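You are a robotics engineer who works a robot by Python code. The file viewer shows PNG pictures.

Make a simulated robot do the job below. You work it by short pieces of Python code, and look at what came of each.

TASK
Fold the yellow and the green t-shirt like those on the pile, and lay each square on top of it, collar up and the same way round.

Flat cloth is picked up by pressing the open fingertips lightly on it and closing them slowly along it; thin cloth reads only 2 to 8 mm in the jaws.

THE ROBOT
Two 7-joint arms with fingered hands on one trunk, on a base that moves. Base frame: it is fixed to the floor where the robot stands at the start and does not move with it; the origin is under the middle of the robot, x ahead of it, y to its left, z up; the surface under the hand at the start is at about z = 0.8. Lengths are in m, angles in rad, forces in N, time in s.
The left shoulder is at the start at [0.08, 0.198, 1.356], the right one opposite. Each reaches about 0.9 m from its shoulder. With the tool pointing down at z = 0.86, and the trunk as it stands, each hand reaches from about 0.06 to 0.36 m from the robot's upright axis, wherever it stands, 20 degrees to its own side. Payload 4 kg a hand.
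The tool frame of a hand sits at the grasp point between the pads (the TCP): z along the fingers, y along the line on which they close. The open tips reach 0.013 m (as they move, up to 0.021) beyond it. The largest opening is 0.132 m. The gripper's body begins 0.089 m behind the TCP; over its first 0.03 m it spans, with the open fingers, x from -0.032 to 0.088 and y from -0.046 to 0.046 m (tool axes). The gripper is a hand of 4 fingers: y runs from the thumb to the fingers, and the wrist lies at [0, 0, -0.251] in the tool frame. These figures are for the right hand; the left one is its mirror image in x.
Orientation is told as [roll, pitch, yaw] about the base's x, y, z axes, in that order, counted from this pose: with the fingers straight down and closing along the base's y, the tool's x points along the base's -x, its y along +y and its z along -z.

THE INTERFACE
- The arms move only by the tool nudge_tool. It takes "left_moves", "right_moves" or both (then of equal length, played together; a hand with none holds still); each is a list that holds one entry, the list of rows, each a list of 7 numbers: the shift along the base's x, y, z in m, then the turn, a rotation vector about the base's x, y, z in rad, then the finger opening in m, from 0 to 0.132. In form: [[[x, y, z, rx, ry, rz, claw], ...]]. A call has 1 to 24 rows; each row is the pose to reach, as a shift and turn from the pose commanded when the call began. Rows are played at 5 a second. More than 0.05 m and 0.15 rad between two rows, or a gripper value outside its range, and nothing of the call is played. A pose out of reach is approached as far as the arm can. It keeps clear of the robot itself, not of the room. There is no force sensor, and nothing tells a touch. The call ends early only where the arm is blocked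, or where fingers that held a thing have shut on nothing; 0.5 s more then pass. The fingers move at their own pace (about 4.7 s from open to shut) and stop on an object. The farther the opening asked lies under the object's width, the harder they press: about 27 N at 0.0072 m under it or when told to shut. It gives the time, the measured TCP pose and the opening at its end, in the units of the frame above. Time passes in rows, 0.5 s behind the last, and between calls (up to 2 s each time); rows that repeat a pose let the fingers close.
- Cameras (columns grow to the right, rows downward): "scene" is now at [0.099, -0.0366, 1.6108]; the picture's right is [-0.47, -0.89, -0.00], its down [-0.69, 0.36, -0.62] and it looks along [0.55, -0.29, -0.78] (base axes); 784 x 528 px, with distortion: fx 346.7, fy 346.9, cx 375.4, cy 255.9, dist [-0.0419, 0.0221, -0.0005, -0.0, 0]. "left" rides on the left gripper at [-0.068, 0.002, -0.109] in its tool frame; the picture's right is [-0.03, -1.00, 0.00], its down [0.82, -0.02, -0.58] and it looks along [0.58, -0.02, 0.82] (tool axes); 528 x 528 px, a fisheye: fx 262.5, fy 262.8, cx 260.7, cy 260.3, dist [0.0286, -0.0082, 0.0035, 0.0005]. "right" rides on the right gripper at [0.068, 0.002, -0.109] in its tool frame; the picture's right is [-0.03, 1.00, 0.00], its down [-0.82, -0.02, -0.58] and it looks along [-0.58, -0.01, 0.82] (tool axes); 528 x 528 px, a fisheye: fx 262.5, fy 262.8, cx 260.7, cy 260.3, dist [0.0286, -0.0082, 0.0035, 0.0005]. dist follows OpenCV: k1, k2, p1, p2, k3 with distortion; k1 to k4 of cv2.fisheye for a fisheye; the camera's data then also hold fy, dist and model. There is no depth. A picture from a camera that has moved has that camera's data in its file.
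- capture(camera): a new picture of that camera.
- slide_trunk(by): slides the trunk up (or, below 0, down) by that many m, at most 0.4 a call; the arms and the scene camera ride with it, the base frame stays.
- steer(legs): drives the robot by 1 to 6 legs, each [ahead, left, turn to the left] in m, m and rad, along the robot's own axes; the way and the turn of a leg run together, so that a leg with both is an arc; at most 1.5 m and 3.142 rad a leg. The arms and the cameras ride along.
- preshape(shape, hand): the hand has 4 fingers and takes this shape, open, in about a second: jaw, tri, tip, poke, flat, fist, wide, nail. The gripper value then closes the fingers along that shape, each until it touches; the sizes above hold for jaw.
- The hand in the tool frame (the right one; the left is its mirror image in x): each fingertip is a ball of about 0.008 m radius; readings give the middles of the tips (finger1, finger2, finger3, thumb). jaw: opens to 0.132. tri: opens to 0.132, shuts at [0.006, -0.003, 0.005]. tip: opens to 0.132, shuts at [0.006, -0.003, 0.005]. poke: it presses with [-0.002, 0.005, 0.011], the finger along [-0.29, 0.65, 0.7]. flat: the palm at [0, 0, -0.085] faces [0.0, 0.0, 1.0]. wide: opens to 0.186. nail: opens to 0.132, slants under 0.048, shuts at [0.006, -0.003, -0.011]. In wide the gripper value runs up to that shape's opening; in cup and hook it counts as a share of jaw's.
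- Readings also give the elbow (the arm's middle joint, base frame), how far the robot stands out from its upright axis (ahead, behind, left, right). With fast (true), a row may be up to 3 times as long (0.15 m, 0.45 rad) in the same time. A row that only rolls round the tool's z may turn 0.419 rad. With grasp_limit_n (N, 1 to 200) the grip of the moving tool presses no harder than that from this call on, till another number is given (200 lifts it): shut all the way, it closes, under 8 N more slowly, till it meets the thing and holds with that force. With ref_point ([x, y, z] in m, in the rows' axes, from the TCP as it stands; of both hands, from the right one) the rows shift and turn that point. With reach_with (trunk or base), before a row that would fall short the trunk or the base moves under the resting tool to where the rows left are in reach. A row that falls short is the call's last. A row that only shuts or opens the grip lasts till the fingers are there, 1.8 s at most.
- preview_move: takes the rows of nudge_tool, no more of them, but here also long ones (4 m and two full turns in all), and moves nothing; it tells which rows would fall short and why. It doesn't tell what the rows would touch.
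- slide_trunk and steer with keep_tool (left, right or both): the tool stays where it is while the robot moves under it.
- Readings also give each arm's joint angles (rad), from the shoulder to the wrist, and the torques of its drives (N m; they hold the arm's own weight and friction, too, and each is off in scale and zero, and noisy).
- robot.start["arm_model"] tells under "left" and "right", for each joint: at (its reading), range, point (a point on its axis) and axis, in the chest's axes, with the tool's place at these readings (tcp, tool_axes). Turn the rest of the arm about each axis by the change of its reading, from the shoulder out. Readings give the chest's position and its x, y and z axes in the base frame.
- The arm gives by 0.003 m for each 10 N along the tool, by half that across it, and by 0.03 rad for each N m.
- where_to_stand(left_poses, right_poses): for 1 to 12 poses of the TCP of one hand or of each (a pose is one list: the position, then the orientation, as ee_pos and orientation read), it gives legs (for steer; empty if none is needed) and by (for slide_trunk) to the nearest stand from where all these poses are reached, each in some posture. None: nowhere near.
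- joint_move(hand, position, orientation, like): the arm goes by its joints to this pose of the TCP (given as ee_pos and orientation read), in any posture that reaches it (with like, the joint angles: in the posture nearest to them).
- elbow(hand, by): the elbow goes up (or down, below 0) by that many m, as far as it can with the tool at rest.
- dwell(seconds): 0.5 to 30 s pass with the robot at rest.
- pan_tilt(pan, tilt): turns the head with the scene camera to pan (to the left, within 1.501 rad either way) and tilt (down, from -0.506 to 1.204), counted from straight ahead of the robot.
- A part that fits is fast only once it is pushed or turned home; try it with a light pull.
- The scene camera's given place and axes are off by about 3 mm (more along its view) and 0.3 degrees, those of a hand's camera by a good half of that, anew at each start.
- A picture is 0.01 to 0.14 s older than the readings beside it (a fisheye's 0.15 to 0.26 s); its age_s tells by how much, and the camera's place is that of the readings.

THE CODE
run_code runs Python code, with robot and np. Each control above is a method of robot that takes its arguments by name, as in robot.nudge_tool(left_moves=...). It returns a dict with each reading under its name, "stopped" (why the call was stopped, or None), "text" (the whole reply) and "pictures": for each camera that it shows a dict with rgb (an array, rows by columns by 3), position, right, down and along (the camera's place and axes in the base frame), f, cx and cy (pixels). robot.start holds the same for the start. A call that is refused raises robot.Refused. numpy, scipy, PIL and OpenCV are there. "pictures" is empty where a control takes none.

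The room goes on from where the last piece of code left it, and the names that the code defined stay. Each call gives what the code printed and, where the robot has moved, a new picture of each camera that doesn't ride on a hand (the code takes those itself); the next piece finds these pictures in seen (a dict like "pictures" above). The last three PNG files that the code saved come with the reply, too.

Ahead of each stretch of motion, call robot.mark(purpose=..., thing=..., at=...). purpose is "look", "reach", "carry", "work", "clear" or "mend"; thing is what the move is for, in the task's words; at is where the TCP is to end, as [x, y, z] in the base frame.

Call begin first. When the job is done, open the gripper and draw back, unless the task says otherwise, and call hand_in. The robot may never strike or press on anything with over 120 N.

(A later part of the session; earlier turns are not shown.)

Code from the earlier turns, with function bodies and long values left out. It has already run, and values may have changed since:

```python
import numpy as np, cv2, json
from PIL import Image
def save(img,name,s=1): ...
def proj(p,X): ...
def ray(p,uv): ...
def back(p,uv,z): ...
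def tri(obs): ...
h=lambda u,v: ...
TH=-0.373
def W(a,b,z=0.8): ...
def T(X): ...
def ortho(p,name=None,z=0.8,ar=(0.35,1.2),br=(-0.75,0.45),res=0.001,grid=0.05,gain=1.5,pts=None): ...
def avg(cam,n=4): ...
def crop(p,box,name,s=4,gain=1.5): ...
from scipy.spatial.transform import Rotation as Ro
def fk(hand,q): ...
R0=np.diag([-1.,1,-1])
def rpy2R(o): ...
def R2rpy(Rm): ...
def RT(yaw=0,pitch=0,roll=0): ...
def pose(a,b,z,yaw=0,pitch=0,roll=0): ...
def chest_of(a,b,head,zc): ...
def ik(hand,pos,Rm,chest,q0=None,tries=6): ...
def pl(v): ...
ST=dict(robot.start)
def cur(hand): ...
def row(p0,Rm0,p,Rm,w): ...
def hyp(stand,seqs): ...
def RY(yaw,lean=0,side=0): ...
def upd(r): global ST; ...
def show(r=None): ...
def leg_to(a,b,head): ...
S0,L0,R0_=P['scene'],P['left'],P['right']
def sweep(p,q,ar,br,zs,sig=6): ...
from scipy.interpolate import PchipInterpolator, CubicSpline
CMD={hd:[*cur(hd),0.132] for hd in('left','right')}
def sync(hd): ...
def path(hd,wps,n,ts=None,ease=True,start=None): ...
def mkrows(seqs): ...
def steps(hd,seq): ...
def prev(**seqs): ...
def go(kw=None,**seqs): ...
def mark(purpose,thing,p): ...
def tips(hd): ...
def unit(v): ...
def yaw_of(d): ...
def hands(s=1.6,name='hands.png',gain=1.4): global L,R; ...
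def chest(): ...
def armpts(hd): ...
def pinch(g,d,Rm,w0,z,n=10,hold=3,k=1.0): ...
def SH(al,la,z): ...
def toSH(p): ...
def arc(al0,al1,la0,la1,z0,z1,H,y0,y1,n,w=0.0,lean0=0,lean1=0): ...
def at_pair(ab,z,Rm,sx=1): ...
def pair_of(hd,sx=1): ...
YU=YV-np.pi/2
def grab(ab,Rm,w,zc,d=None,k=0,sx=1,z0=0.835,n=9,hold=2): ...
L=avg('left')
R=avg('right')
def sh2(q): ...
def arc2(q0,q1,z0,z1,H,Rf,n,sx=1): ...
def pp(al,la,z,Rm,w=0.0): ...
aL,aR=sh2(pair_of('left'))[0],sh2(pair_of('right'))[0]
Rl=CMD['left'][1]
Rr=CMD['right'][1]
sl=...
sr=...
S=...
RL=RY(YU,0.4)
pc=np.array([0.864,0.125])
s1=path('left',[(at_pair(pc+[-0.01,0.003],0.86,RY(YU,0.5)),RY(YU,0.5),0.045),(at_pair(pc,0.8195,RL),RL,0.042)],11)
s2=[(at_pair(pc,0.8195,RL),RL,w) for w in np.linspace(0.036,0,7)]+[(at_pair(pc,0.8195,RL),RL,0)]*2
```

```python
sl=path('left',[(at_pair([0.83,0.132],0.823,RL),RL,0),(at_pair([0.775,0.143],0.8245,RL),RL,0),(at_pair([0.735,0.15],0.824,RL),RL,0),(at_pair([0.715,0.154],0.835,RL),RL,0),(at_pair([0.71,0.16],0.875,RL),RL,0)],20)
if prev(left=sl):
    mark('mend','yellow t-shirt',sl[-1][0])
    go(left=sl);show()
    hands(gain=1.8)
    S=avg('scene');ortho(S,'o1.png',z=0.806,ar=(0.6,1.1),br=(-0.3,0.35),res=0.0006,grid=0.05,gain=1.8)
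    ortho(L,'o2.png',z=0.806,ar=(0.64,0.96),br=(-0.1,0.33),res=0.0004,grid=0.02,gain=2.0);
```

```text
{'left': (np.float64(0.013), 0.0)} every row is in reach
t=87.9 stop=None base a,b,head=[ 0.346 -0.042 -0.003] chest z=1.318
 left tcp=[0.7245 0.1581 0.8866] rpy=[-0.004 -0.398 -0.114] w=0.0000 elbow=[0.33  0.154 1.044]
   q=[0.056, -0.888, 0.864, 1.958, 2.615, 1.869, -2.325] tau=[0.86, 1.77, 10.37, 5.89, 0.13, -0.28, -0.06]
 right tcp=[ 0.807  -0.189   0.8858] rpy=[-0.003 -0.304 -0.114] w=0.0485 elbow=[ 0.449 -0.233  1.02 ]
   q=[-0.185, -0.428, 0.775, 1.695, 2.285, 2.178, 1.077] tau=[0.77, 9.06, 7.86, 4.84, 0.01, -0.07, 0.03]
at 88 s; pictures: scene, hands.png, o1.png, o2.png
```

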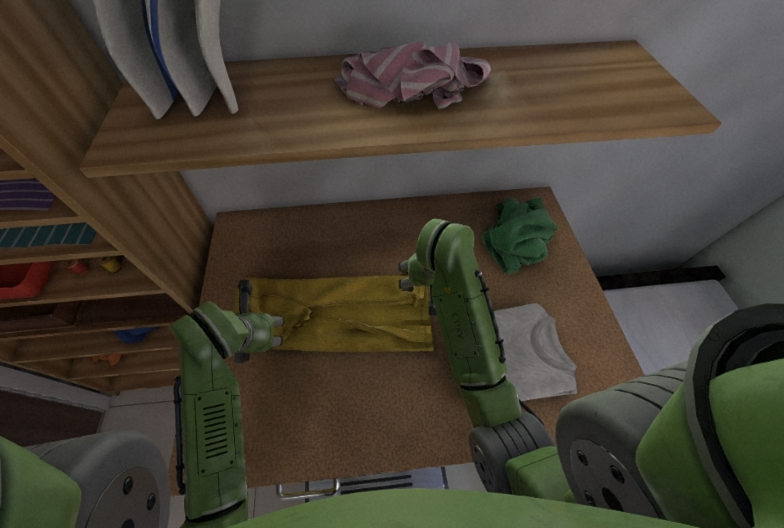

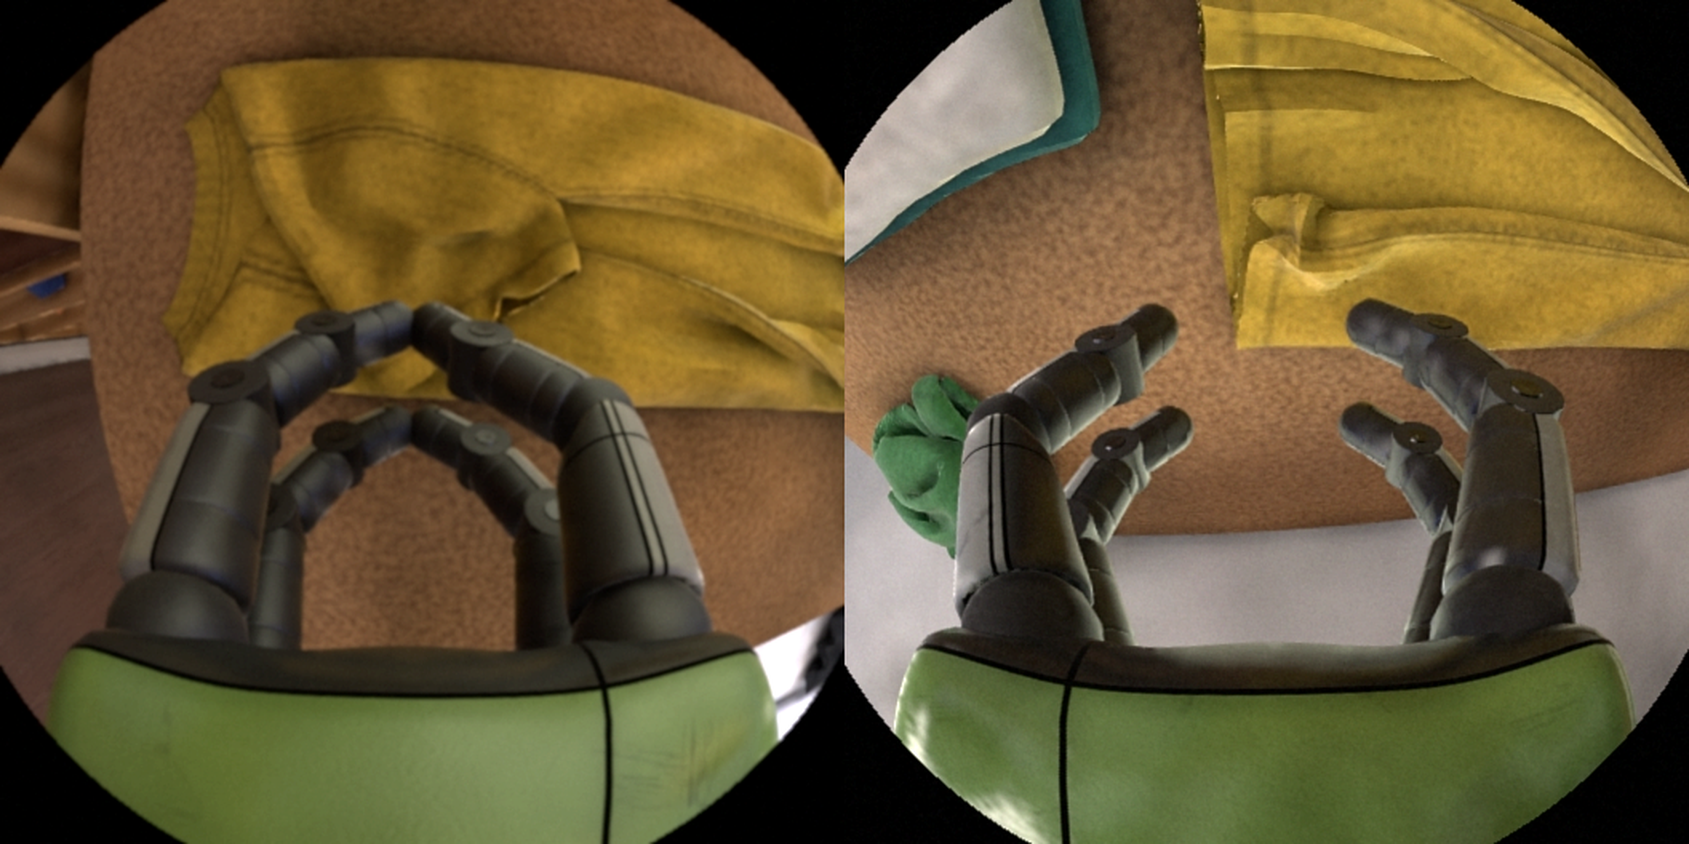

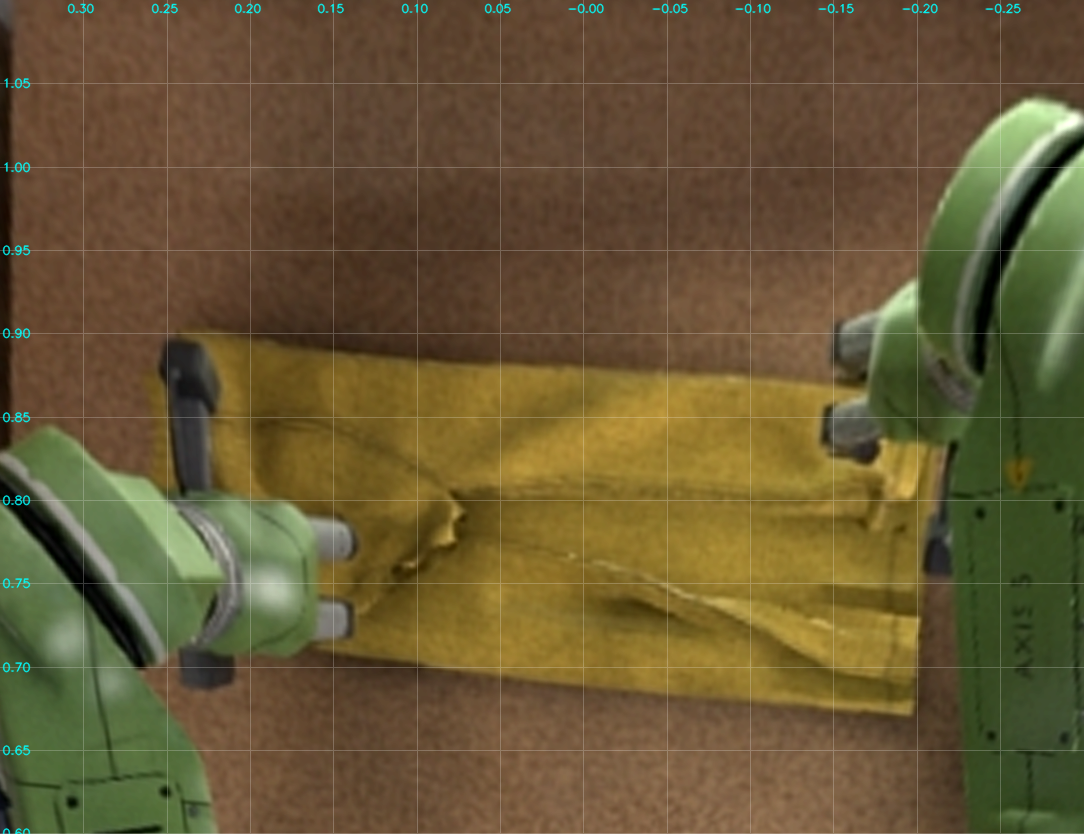

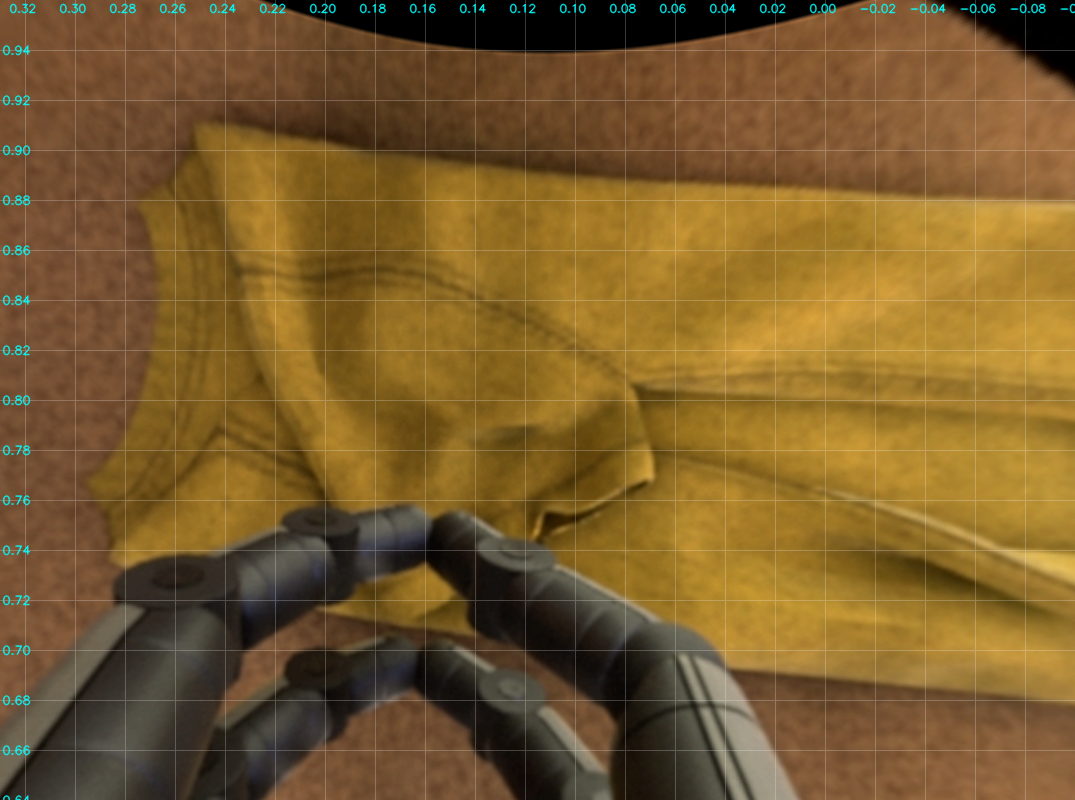

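```python
U2=unit([0.105,0.994]);V2=np.array([U2[1],-U2[0]]);O2=np.array([0.770,-0.208]);YU2=np.arctan2(V2[1],V2[0])
def RL2(yaw,fwd=0,side=0,ax=0.0):
    "yaw in the table frame, then fingers leaned away (fwd) and to the left (side), in a frame turned by ax"
    Z=Ro.from_euler('z',TH+ax)
    return (Z*Ro.from_rotvec([side,-fwd,0])*Ro.from_euler('z',yaw-ax)).as_matrix()@R0
def seg_dist(p0,p1,q0,q1):
    s=np.linspace(0,1,25)[:,None]; A=p0+(p1-p0)*s;B=q0+(q1-q0)*s
    return np.linalg.norm(A[:,None]-B[None],axis=2).min()
def study(stand,sl,sr,every=1):
    ch=chest_of(*stand); q={hd:np.array(ST[hd+'_joint angles']) for hd in('left','right')}
    for i in range(0,len(sl),every):
        out=[];pts={}
        for hd,s in(('left',sl),('right',sr)):
            e,q[hd],pt=ik(hd,s[i][0],s[i][1],ch,q[hd],tries=3); pts[hd]=[pt[3],pt[5],s[i][0]-s[i][1][:,2]*0.05]
            out.append('%s e=%.3f wrist=%s q=%s'%(hd[0],e,np.round(T(pt[5]),2),np.round(q[hd],1)))
        d=min(seg_dist(pts['left'][a],pts['left'][a+1],pts['right'][b],pts['right'][b+1]) for a in(0,1) for b in(0,1))
        print(i,' | '.join(out),'gap %.3f'%d)
w3=0.048;h3=(w3+0.016)/2
cn=np.array([0.733,0.283]);cf=np.array([0.907,0.247])
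gN=cn+0.030*V2-(0.004+h3)*U2; gF=cf-0.030*V2-(-0.002+h3)*U2
print(gN,gF)
Y=YU2+np.pi
def HP(ab,z,fwd,side): return (W(ab[0],ab[1],z),RL2(Y,fwd,side,YU2),0.0)
sl=[HP(gN,0.815,0.2,0),HP(gN-0.2*U2,0.94,0.35,-0.15),HP(gN-0.385*U2,0.83,0.2,-0.3)]
sr=[HP(gF,0.815,0.12,0),HP(gF-0.2*U2,0.94,0.35,0.15),HP(gF-0.385*U2,0.83,0.0,0.3)]
for st in[(0.346,-0.042,0.3,1.318),(0.36,-0.042,0.35,1.29)]:
    study(st,sl,sr)
```

```text
[0.75905223 0.24404771] [0.87401451 0.22031747]
0 l e=0.000 wrist=[0.71 0.25 1.06] q=[-0.1 -0.2  0.5  1.5  2.5  2.1  0.6] | r e=0.000 wrist=[0.84 0.22 1.06] q=[-0.6  0.7  0.2  0.6  2.5  1.8 -1.1] gap 0.120
1 l e=0.000 wrist=[0.66 0.09 1.17] q=[-0.6 -0.3  0.7  1.8  2.4  2.3  0.9] | r e=0.000 wrist=[ 0.76 -0.01  1.17] q=[-0.3 -0.3  0.9  1.6  2.2  2.2 -1.7] gap 0.114
2 l e=0.000 wrist=[ 0.68 -0.06  1.07] q=[-0.9 -0.   0.4  1.5  2.7  1.9  1.5] | r e=0.000 wrist=[ 0.83 -0.24  1.07] q=[ 0.4 -0.4  0.8  1.4  2.6  2.3 -2.3] gap 0.133
0 l e=0.000 wrist=[0.71 0.25 1.06] q=[-0.1 -0.2  0.6  1.6  2.4  2.2  0.5] | r e=0.000 wrist=[0.84 0.22 1.06] q=[-0.5  0.5  0.5  0.7  2.4  1.9 -1.2] gap 0.120
1 l e=0.000 wrist=[0.66 0.09 1.17] q=[-0.6 -0.3  0.8  1.8  2.2  2.5  0.8] | r e=0.000 wrist=[ 0.76 -0.01  1.17] q=[-0.3 -0.4  1.1  1.6  2.2  2.3 -1.7] gap 0.114
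2 l e=0.000 wrist=[ 0.68 -0.06  1.07] q=[-1.  -0.   0.5  1.5  2.6  2.   1.5] | r e=0.000 wrist=[ 0.83 -0.24  1.07] q=[ 0.5 -0.5  1.   1.4  2.6  2.4 -2.4] gap 0.133
at 88 s; pictures: none, as the robot has not moved
```

```python
mark('reach','yellow t-shirt',W(*gF,0.85))
r=upd(robot.steer(legs=[leg_to(0.352,-0.045,0.3)]));show()
for hd in CMD: sync(hd)
def yawpath(hd,p1,z1,y0,y1,f0,f1,w,n,mid=None,s0=0,s1=0,ax0=0,ax1=0):
    p0=T(CMD[hd][0]); P_=[p0]+([np.array(mid)] if mid is not None else [])+[np.r_[p1,z1]]
    ts=np.linspace(0,1,len(P_)); out=[]
    for s in np.arange(1,n+1)/n:
        e=0.75*s+0.25*(0.5-0.5*np.cos(np.pi*s)); q=PchipInterpolator(ts,P_)(e)
        out.append((W(*q),RL2(y0+(y1-y0)*e,f0+(f1-f0)*e,s0+(s1-s0)*e,ax0+(ax1-ax0)*e),w if hd is None else CMD[hd][2]+(w-CMD[hd][2])*min(1,s*1.3)))
    return out
hd0=ST['robot x, y, heading'][2]-TH+0.003
sl=yawpath('left',gN,0.85,YU+hd0,Y,0.4,0.22,w3,24,ax0=YU+hd0,ax1=YU2)
sr=yawpath('right',gF,0.85,YU+hd0,Y,0.3,0.12,w3,24,mid=(0.86,0.09,0.872),ax0=YU+hd0,ax1=YU2)
prev(left=sl,right=sr)
```

```text
t=89.5 stop=None base a,b,head=[ 0.357 -0.04   0.299] chest z=1.318
 left tcp=[0.6557 0.2583 0.8867] rpy=[-0.004 -0.398  0.188] w=0.0000 elbow=[0.28  0.136 1.044]
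   q=[0.056, -0.888, 0.866, 1.958, 2.615, 1.869, -2.325] tau=[0.69, 1.98, 10.39, 5.84, 0.13, -0.36, -0.01]
 right tcp=[ 0.8376 -0.0487  0.8857] rpy=[-0.003 -0.304  0.188] w=0.0485 elbow=[ 0.508 -0.197  1.02 ]
   q=[-0.185, -0.428, 0.775, 1.695, 2.285, 2.178, 1.077] tau=[0.96, 9.32, 7.45, 5.06, 0.09, -0.11, 0.04]

{'left': (np.float64(0.005), 0.137), 'right': (np.float64(0.013), 0.136)} every row is in reach
at 90 s; pictures: scene
```

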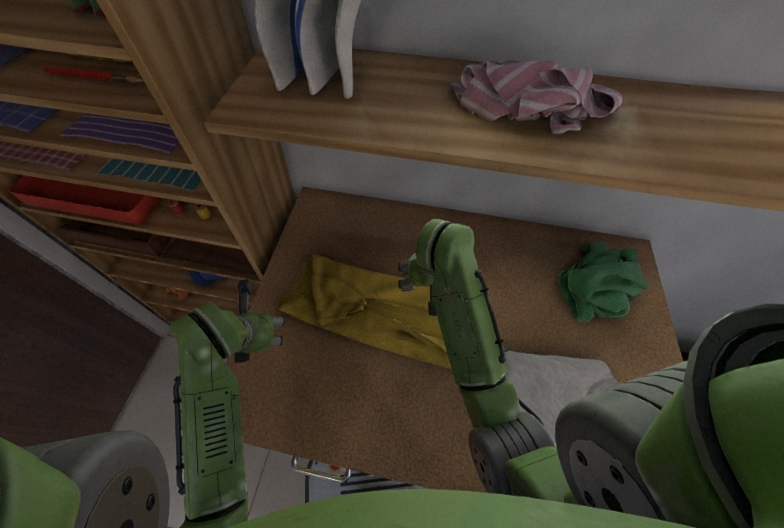

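```python
S2=avg('scene')
def azi(obs):
    A=[];b=[]
    for p,uv in obs:
        d=T(ray(p,uv)[0])[:2];d/=np.linalg.norm(d);n=np.array([-d[1],d[0]]);A.append(n);b.append(n@T(p['position'])[:2])
    return np.linalg.lstsq(np.array(A),np.array(b),rcond=None)[0]
crop(S2,(100,0,320,300),'c1.png',3.5,1.8);crop(S0,(80,0,300,300),'c2.png',3.5,1.8)
ortho(S2,'o1.png',z=0.806,ar=(0.6,1.1),br=(-0.3,0.4),res=0.0006,grid=0.05,gain=1.8);
for p,Rm,w in sl[::3]: print(np.round(T(p+Rm@[-0.09,0,-0.12]),3))
```

```text
[0.693 0.273 1.031]
[0.696 0.299 1.023]
[0.691 0.323 1.01 ]
[0.678 0.337 0.994]
[0.662 0.338 0.977]
[0.647 0.325 0.963]
[0.64  0.301 0.954]
[0.641 0.273 0.949]
at 90 s; pictures: c1.png, c2.png, o1.png
```

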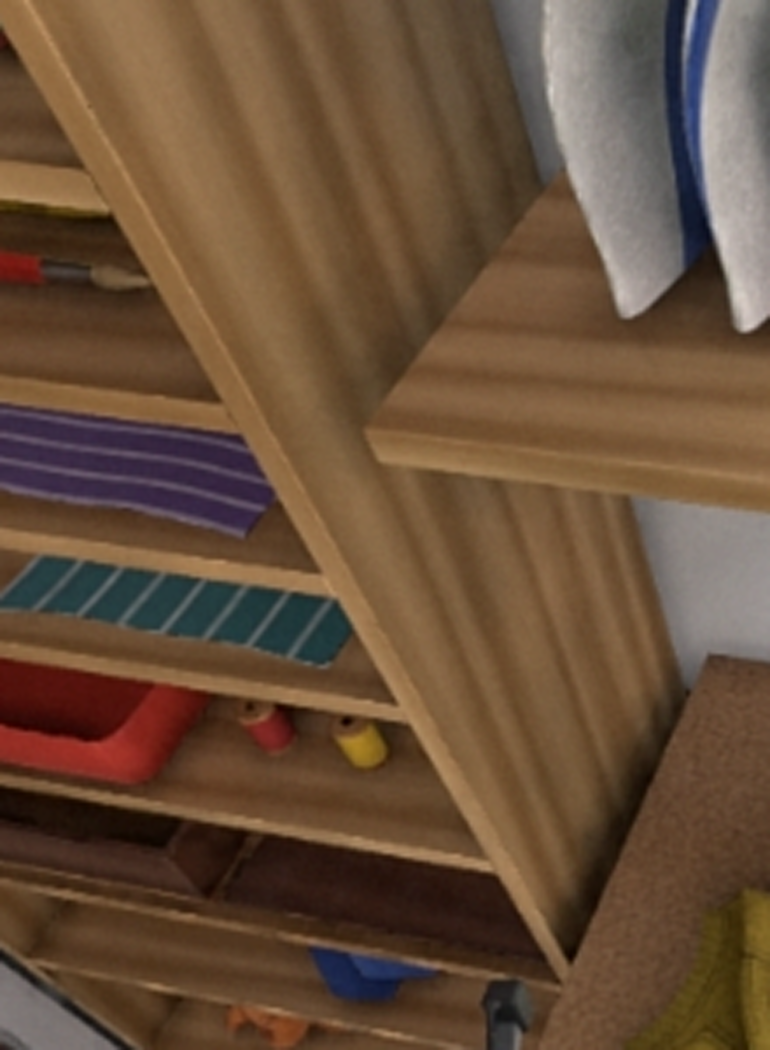

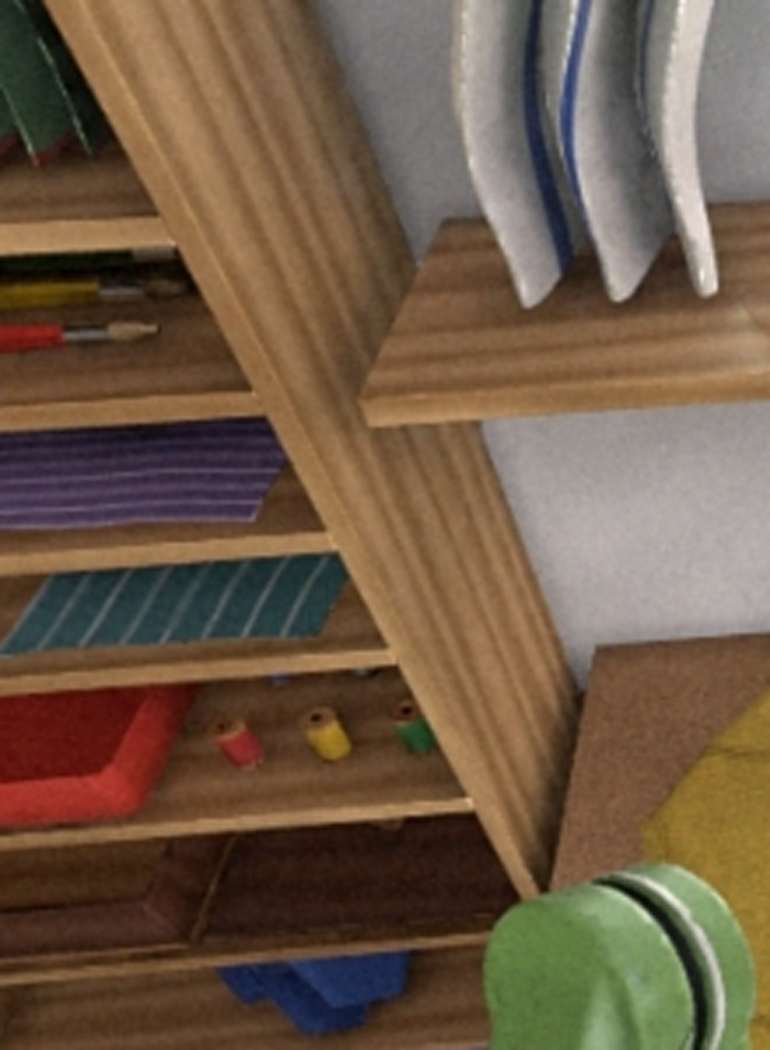

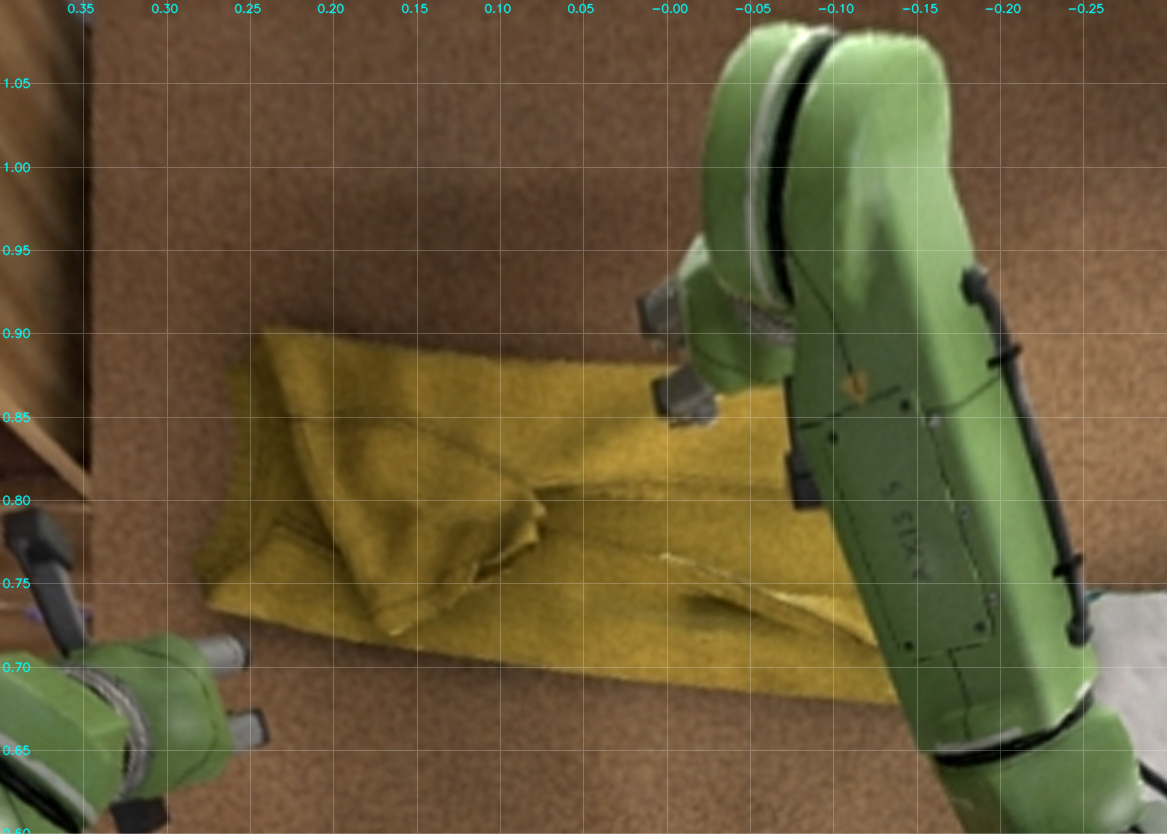

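```python
mark('reach','yellow t-shirt',sr[-1][0])
go(left=sl,right=sr);show();hands(gain=2.0)
ortho(L,'o1.png',z=0.807,ar=(0.68,0.94),br=(0.1,0.33),res=0.0004,grid=0.02,gain=2.4,pts=tips('left'))
ortho(R,'o2.png',z=0.807,ar=(0.68,0.94),br=(0.1,0.33),res=0.0004,grid=0.02,gain=2.0,pts=tips('right'));
```

```text
t=95.5 stop=None base a,b,head=[ 0.357 -0.04   0.299] chest z=1.318
 left tcp=[0.7589 0.2446 0.8499] rpy=[0.    0.218 3.035] w=0.0460 elbow=[0.416 0.181 1.01 ]
   q=[-0.07, -0.267, 0.604, 1.637, 2.435, 2.204, 0.473] tau=[0.96, 7.92, 12.09, 5.66, 0.16, -0.2, -0.08]
 right tcp=[0.8743 0.2202 0.8498] rpy=[-2.000e-03  1.190e-01  3.036e+00] w=0.0471 elbow=[ 0.648 -0.015  1.125]
   q=[-0.578, 0.524, 0.555, 0.531, 2.449, 1.868, -1.18] tau=[0.4, 25.32, 9.92, 5.08, 0.03, 0.01, -0.01]
at 95 s; pictures: scene, hands.png, o1.png, o2.png
```

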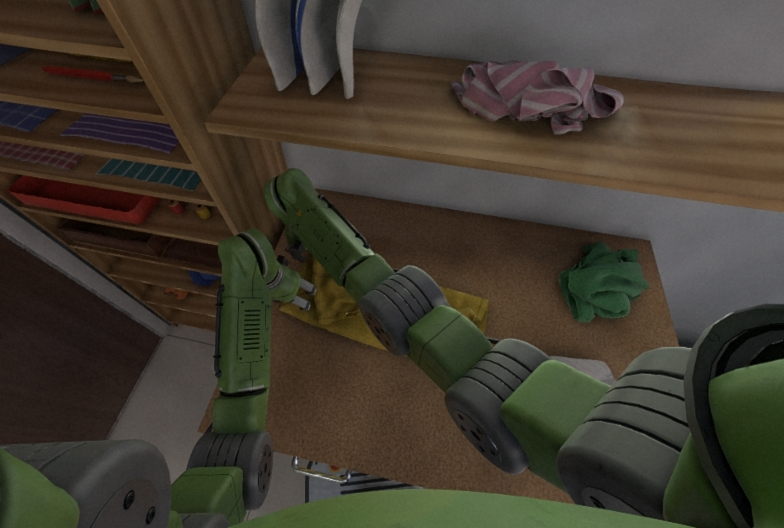

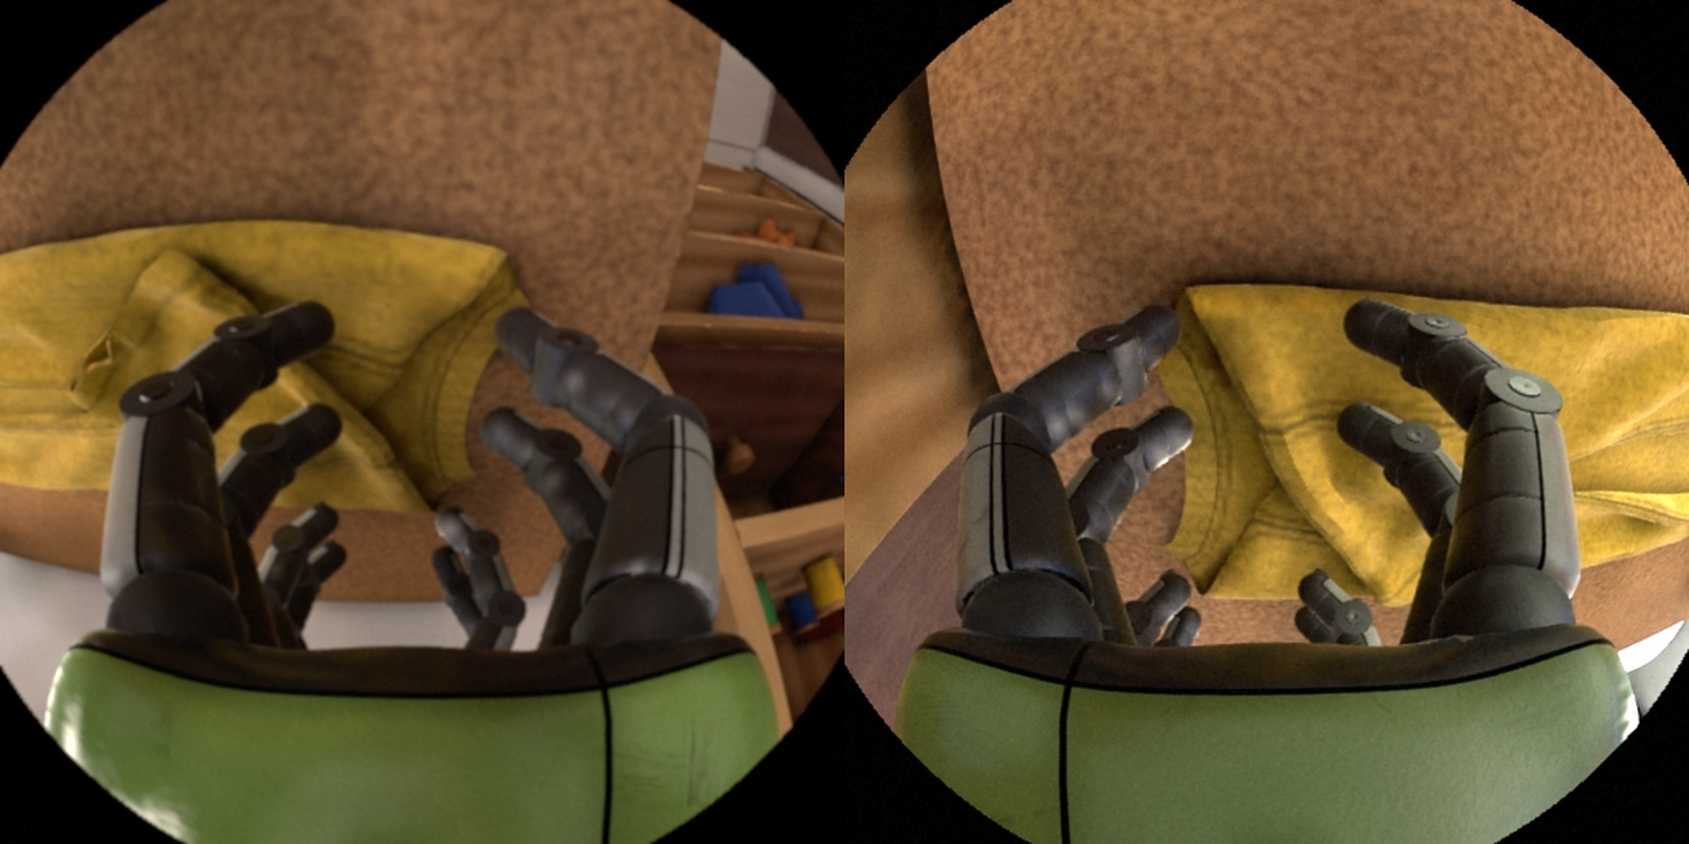

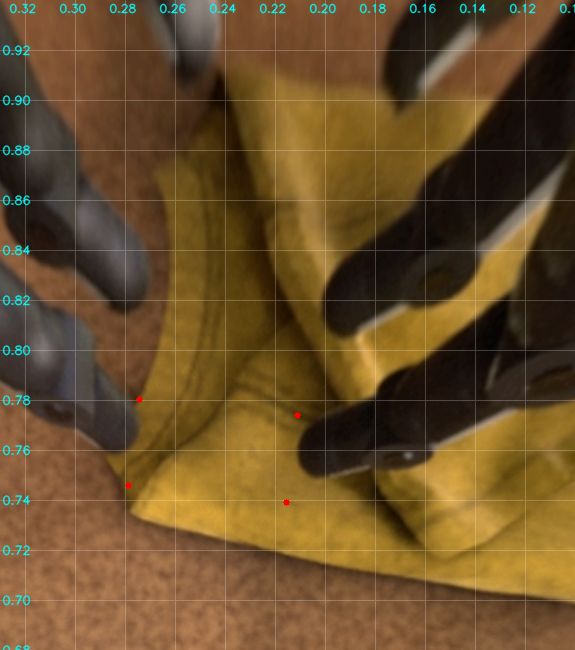

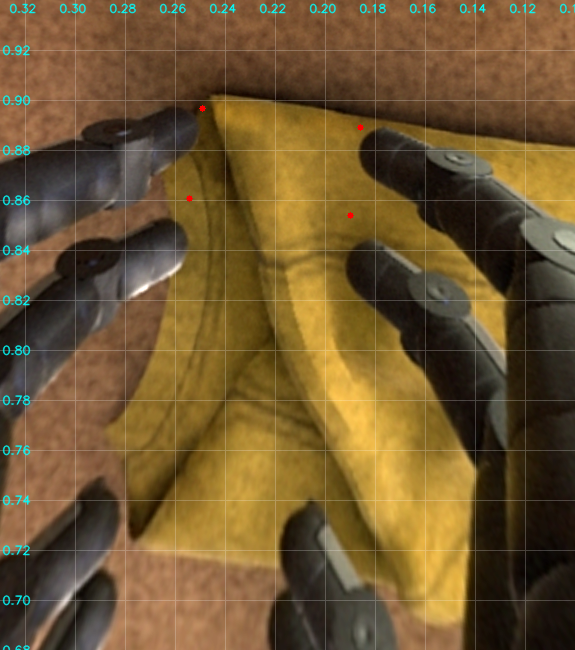

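```python
RL=RL2(Y,0.19,0,YU2);RR=RL2(Y,0.08,0,YU2)
pN=gN-0.007*U2-0.0165*V2; pF=gF-0.006*U2-0.006*V2-0.0175*V2
sl=grab(pN,RL,w3,0.809,-U2,1,sx=-1,z0=0.842,n=10); sr=grab(pF,RR,w3,0.8085,-U2,1,sx=-1,z0=0.843,n=10)
if prev(left=sl,right=sr):
    mark('work','yellow t-shirt',sr[-1][0])
    go(left=sl,right=sr);show();print(ST['left_fingertips'],ST['right_fingertips']);hands(gain=2.0)
```

```text
{'left': (np.float64(0.015), 0.03), 'right': (np.float64(0.017), 0.04)} every row is in reach
t=98.9 stop=None base a,b,head=[ 0.357 -0.04   0.299] chest z=1.318
 left tcp=[0.7559 0.2144 0.8176] rpy=[0.    0.19  3.033] w=0.0151 elbow=[0.409 0.176 1.004]
   q=[-0.162, -0.255, 0.531, 1.614, 2.466, 2.107, 0.611] tau=[0.62, 7.42, 10.66, 5.0, 0.4, 0.19, 0.01]
 right tcp=[0.865  0.194  0.8166] rpy=[-2.000e-03  8.200e-02  3.036e+00] w=0.0137 elbow=[ 0.641 -0.035  1.103]
   q=[-0.546, 0.424, 0.565, 0.583, 2.494, 1.843, -1.201] tau=[1.42, 20.58, 8.47, 3.15, -0.47, 0.13, 0.07]

[[-0.0184, 0.0044, 0.0008], [0.0177, 0.0071, 0.0014], [0.0179, -0.0088, 0.0016], [-0.0181, -0.0107, 0.002]] [[0.0176, 0.0061, 0.0021], [-0.0181, 0.0072, 0.002], [-0.0172, -0.0096, 0.003], [0.0191, -0.012, 0.0031]]
at 101 s; pictures: scene, hands.png
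```

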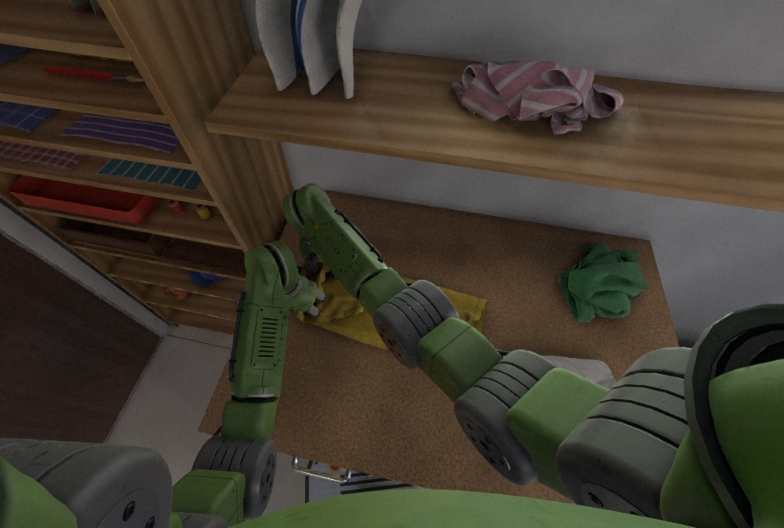

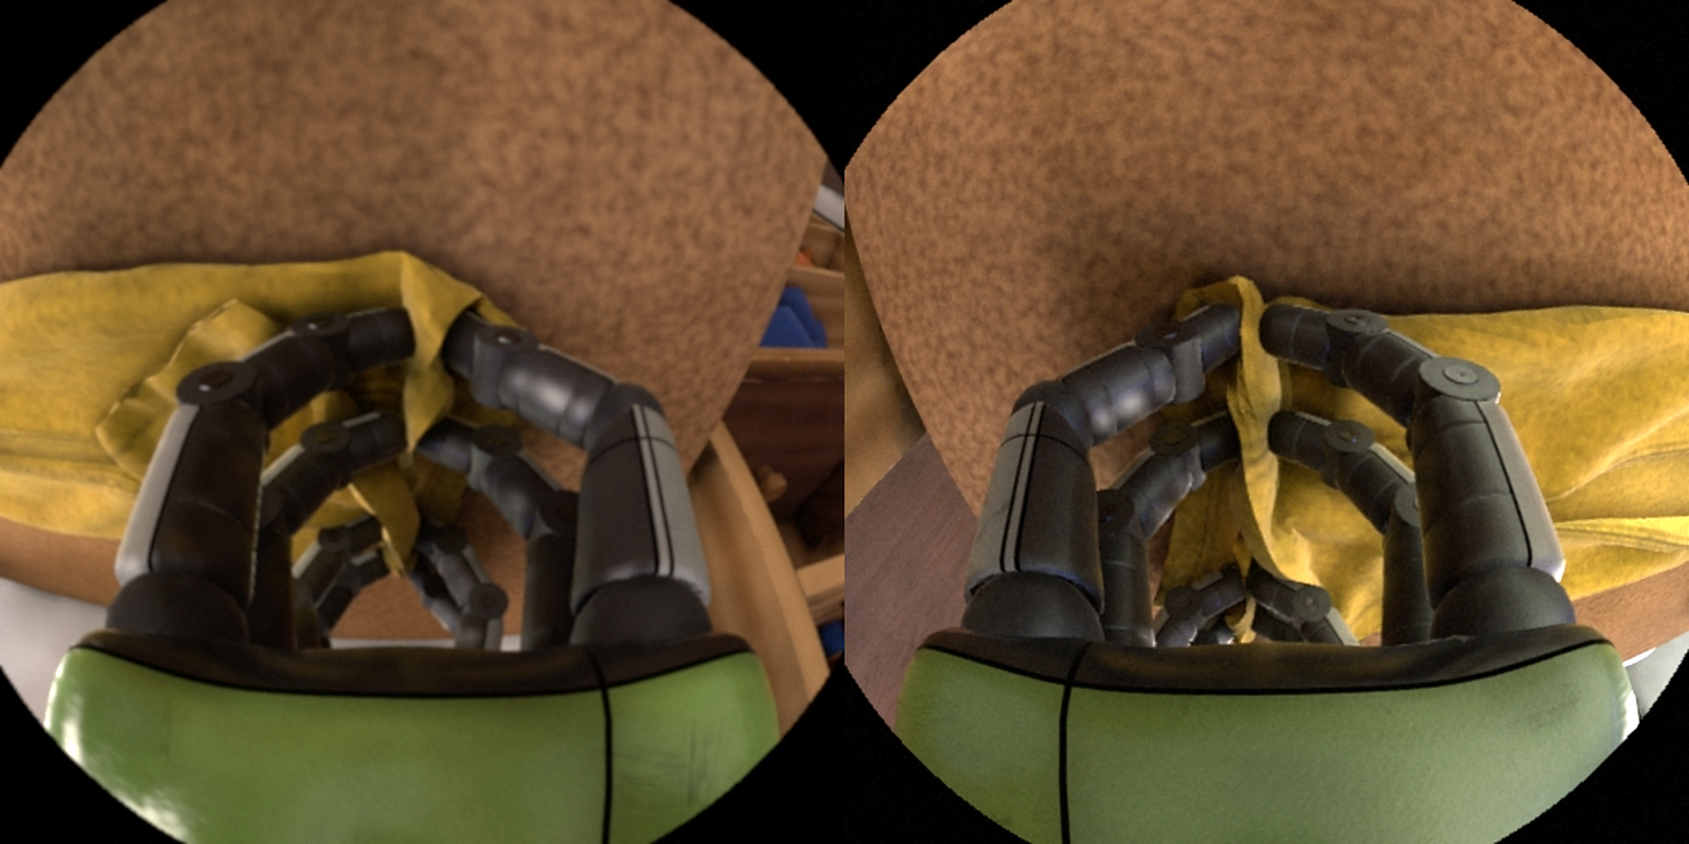

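```python
def s2(p): q=T(p); return np.array([(q[:2]-O2)@U2,(q[:2]-O2)@V2,q[2]])
def SP(al,la,z): q=O2+al*U2+la*V2; return W(q[0],q[1],z)
def half_arc(hd,al1,dla,z1,H,f0,fm,f1,sd,n):
    p=s2(CMD[hd][0]); out=[]
    for s in np.arange(1,n+1)/n:
        e=0.7*s+0.3*(0.5-0.5*np.cos(np.pi*s)); c=0.5-0.5*np.cos(np.pi*e)
        f=f0+(f1-f0)*c+(fm-(f0+f1)/2)*np.sin(np.pi*e)
        out.append((SP(p[0]+(al1-p[0])*c,p[1]+dla*c,p[2]+(z1-p[2])*c+H*np.sin(np.pi*e)*(1-0.3*e)),RL2(Y,f,sd*e,YU2),0.0))
    return out
print(s2(CMD['left'][0]),s2(CMD['right'][0]))
sl=half_arc('left',0.075,-0.002,0.84,0.135,0.19,0.42,0.2,-0.3,24)
sr=half_arc('right',0.083,0.004,0.84,0.135,0.08,0.38,0.0,0.3,24)
for p,Rm,w in sr[::3]: print(np.round(T(p-Rm[:,2]*0.251),3),end=' ')
if prev(left=sl,right=sr):
    mark('work','yellow t-shirt',sr[-1][0])
    go(left=sl[:9],right=sr[:9]);show();hands(gain=1.8)
```

```text
[ 0.41839648 -0.05814272  0.81730948] [0.40787425 0.05248739 0.81492247]
[0.837 0.192 1.077] [0.809 0.173 1.115] [0.78  0.129 1.148] [0.76  0.059 1.169] [ 0.754 -0.025  1.172] [ 0.763 -0.104  1.157] [ 0.785 -0.163  1.131] [ 0.811 -0.196  1.1  ] {'left': (np.float64(0.026), 0.028), 'right': (np.float64(0.025), 0.042)} every row is in reach
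t=104.5 stop=None base a,b,head=[ 0.357 -0.04   0.299] chest z=1.322
 left tcp=[0.7452 0.1179 0.9323] rpy=[0.117 0.395 3.056] w=0.0148 elbow=[0.383 0.17  1.014]
   q=[-0.36, -0.398, 0.648, 1.948, 2.452, 2.267, 0.756] tau=[1.07, 6.69, 10.98, 5.04, 0.23, -0.2, -0.01]
 right tcp=[0.8562 0.1015 0.9305] rpy=[-0.113  0.361  3.015] w=0.0137 elbow=[ 0.561 -0.13   1.077]
   q=[-0.511, -0.269, 1.122, 1.127, 2.236, 2.047, -1.396] tau=[0.45, 15.07, 9.85, 4.7, -0.24, -0.35, 0.02]
at 107 s; pictures: scene, hands.png
```

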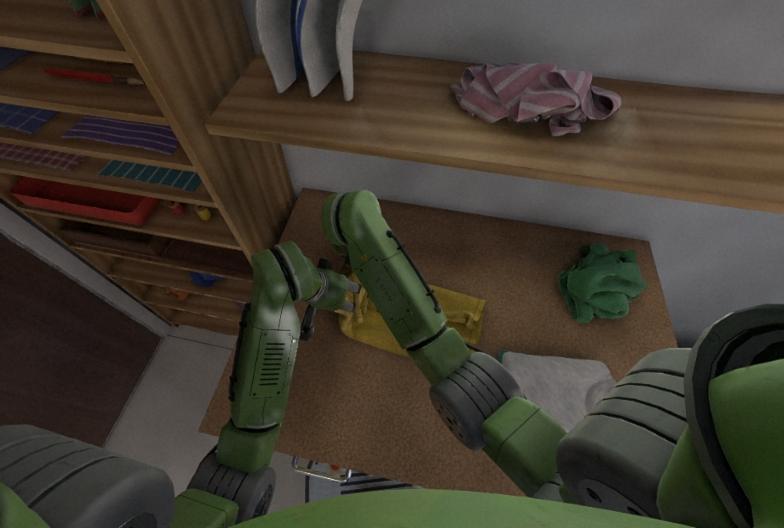

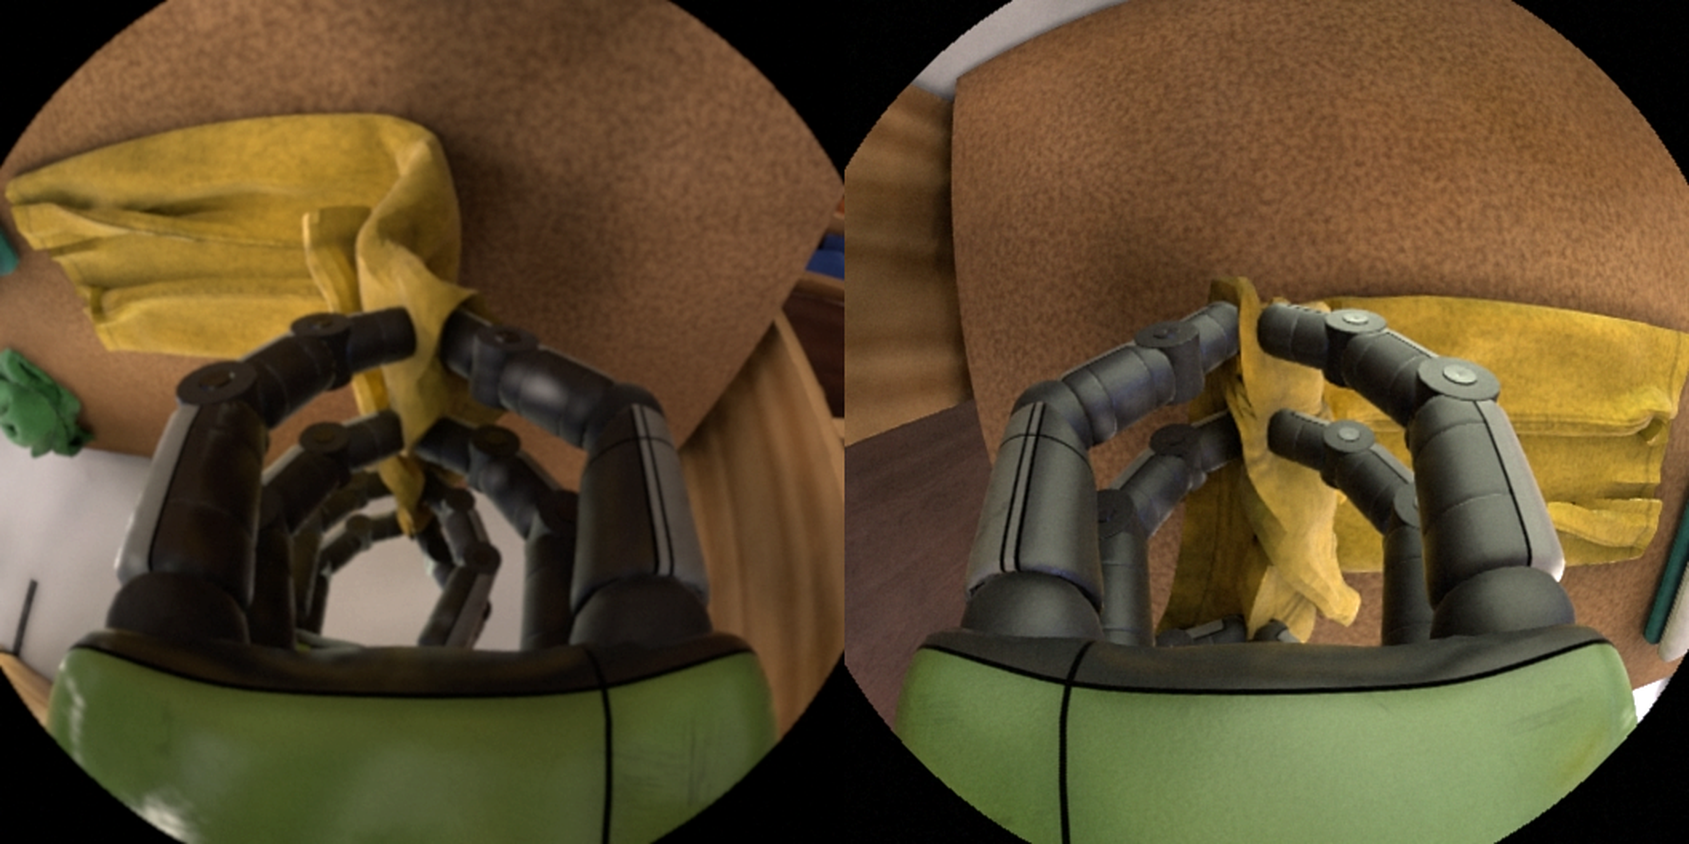

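```python
mark('work','yellow t-shirt',sr[-1][0])
go(left=sl[9:],right=sr[9:]);show();hands(gain=1.6)
S=avg('scene');ortho(S,'o1.png',z=0.812,ar=(0.6,0.98),br=(-0.3,0.15),res=0.0005,grid=0.02,gain=1.8)
a1=ortho(L,'o2.png',z=0.812,ar=(0.6,0.98),br=(-0.3,0.15),res=0.0006,grid=0.02,gain=1.6)
a2=ortho(R,'o3.png',z=0.812,ar=(0.6,0.98),br=(-0.3,0.15),res=0.0006,grid=0.02,gain=1.6)
def side(files,name):
    Image.fromarray(np.hstack([np.array(Image.open(f)) for f in files])).save(name)
    import os
    for f in files: os.remove(f)
side(['o2.png','o3.png'],'o4.png')
```

```text
t=112.0 stop=None base a,b,head=[ 0.357 -0.04   0.299] chest z=1.317
 left tcp=[ 0.7178 -0.1269  0.8399] rpy=[0.304 0.195 3.064] w=0.0146 elbow=[0.434 0.127 1.002]
   q=[-0.925, -0.072, 0.398, 1.602, 2.662, 1.96, 1.477] tau=[0.18, 9.38, 11.71, 5.52, 0.36, -0.01, 0.02]
 right tcp=[ 0.8346 -0.1315  0.8403] rpy=[-3.020e-01 -2.000e-03  3.036e+00] w=0.0133 elbow=[ 0.52  -0.207  1.045]
   q=[0.298, -0.525, 1.051, 1.281, 2.67, 2.201, -2.173] tau=[0.01, 9.48, 8.21, 5.08, 0.79, 0.04, 0.05]
at 112 s; pictures: scene, hands.png, o1.png, o4.png
```

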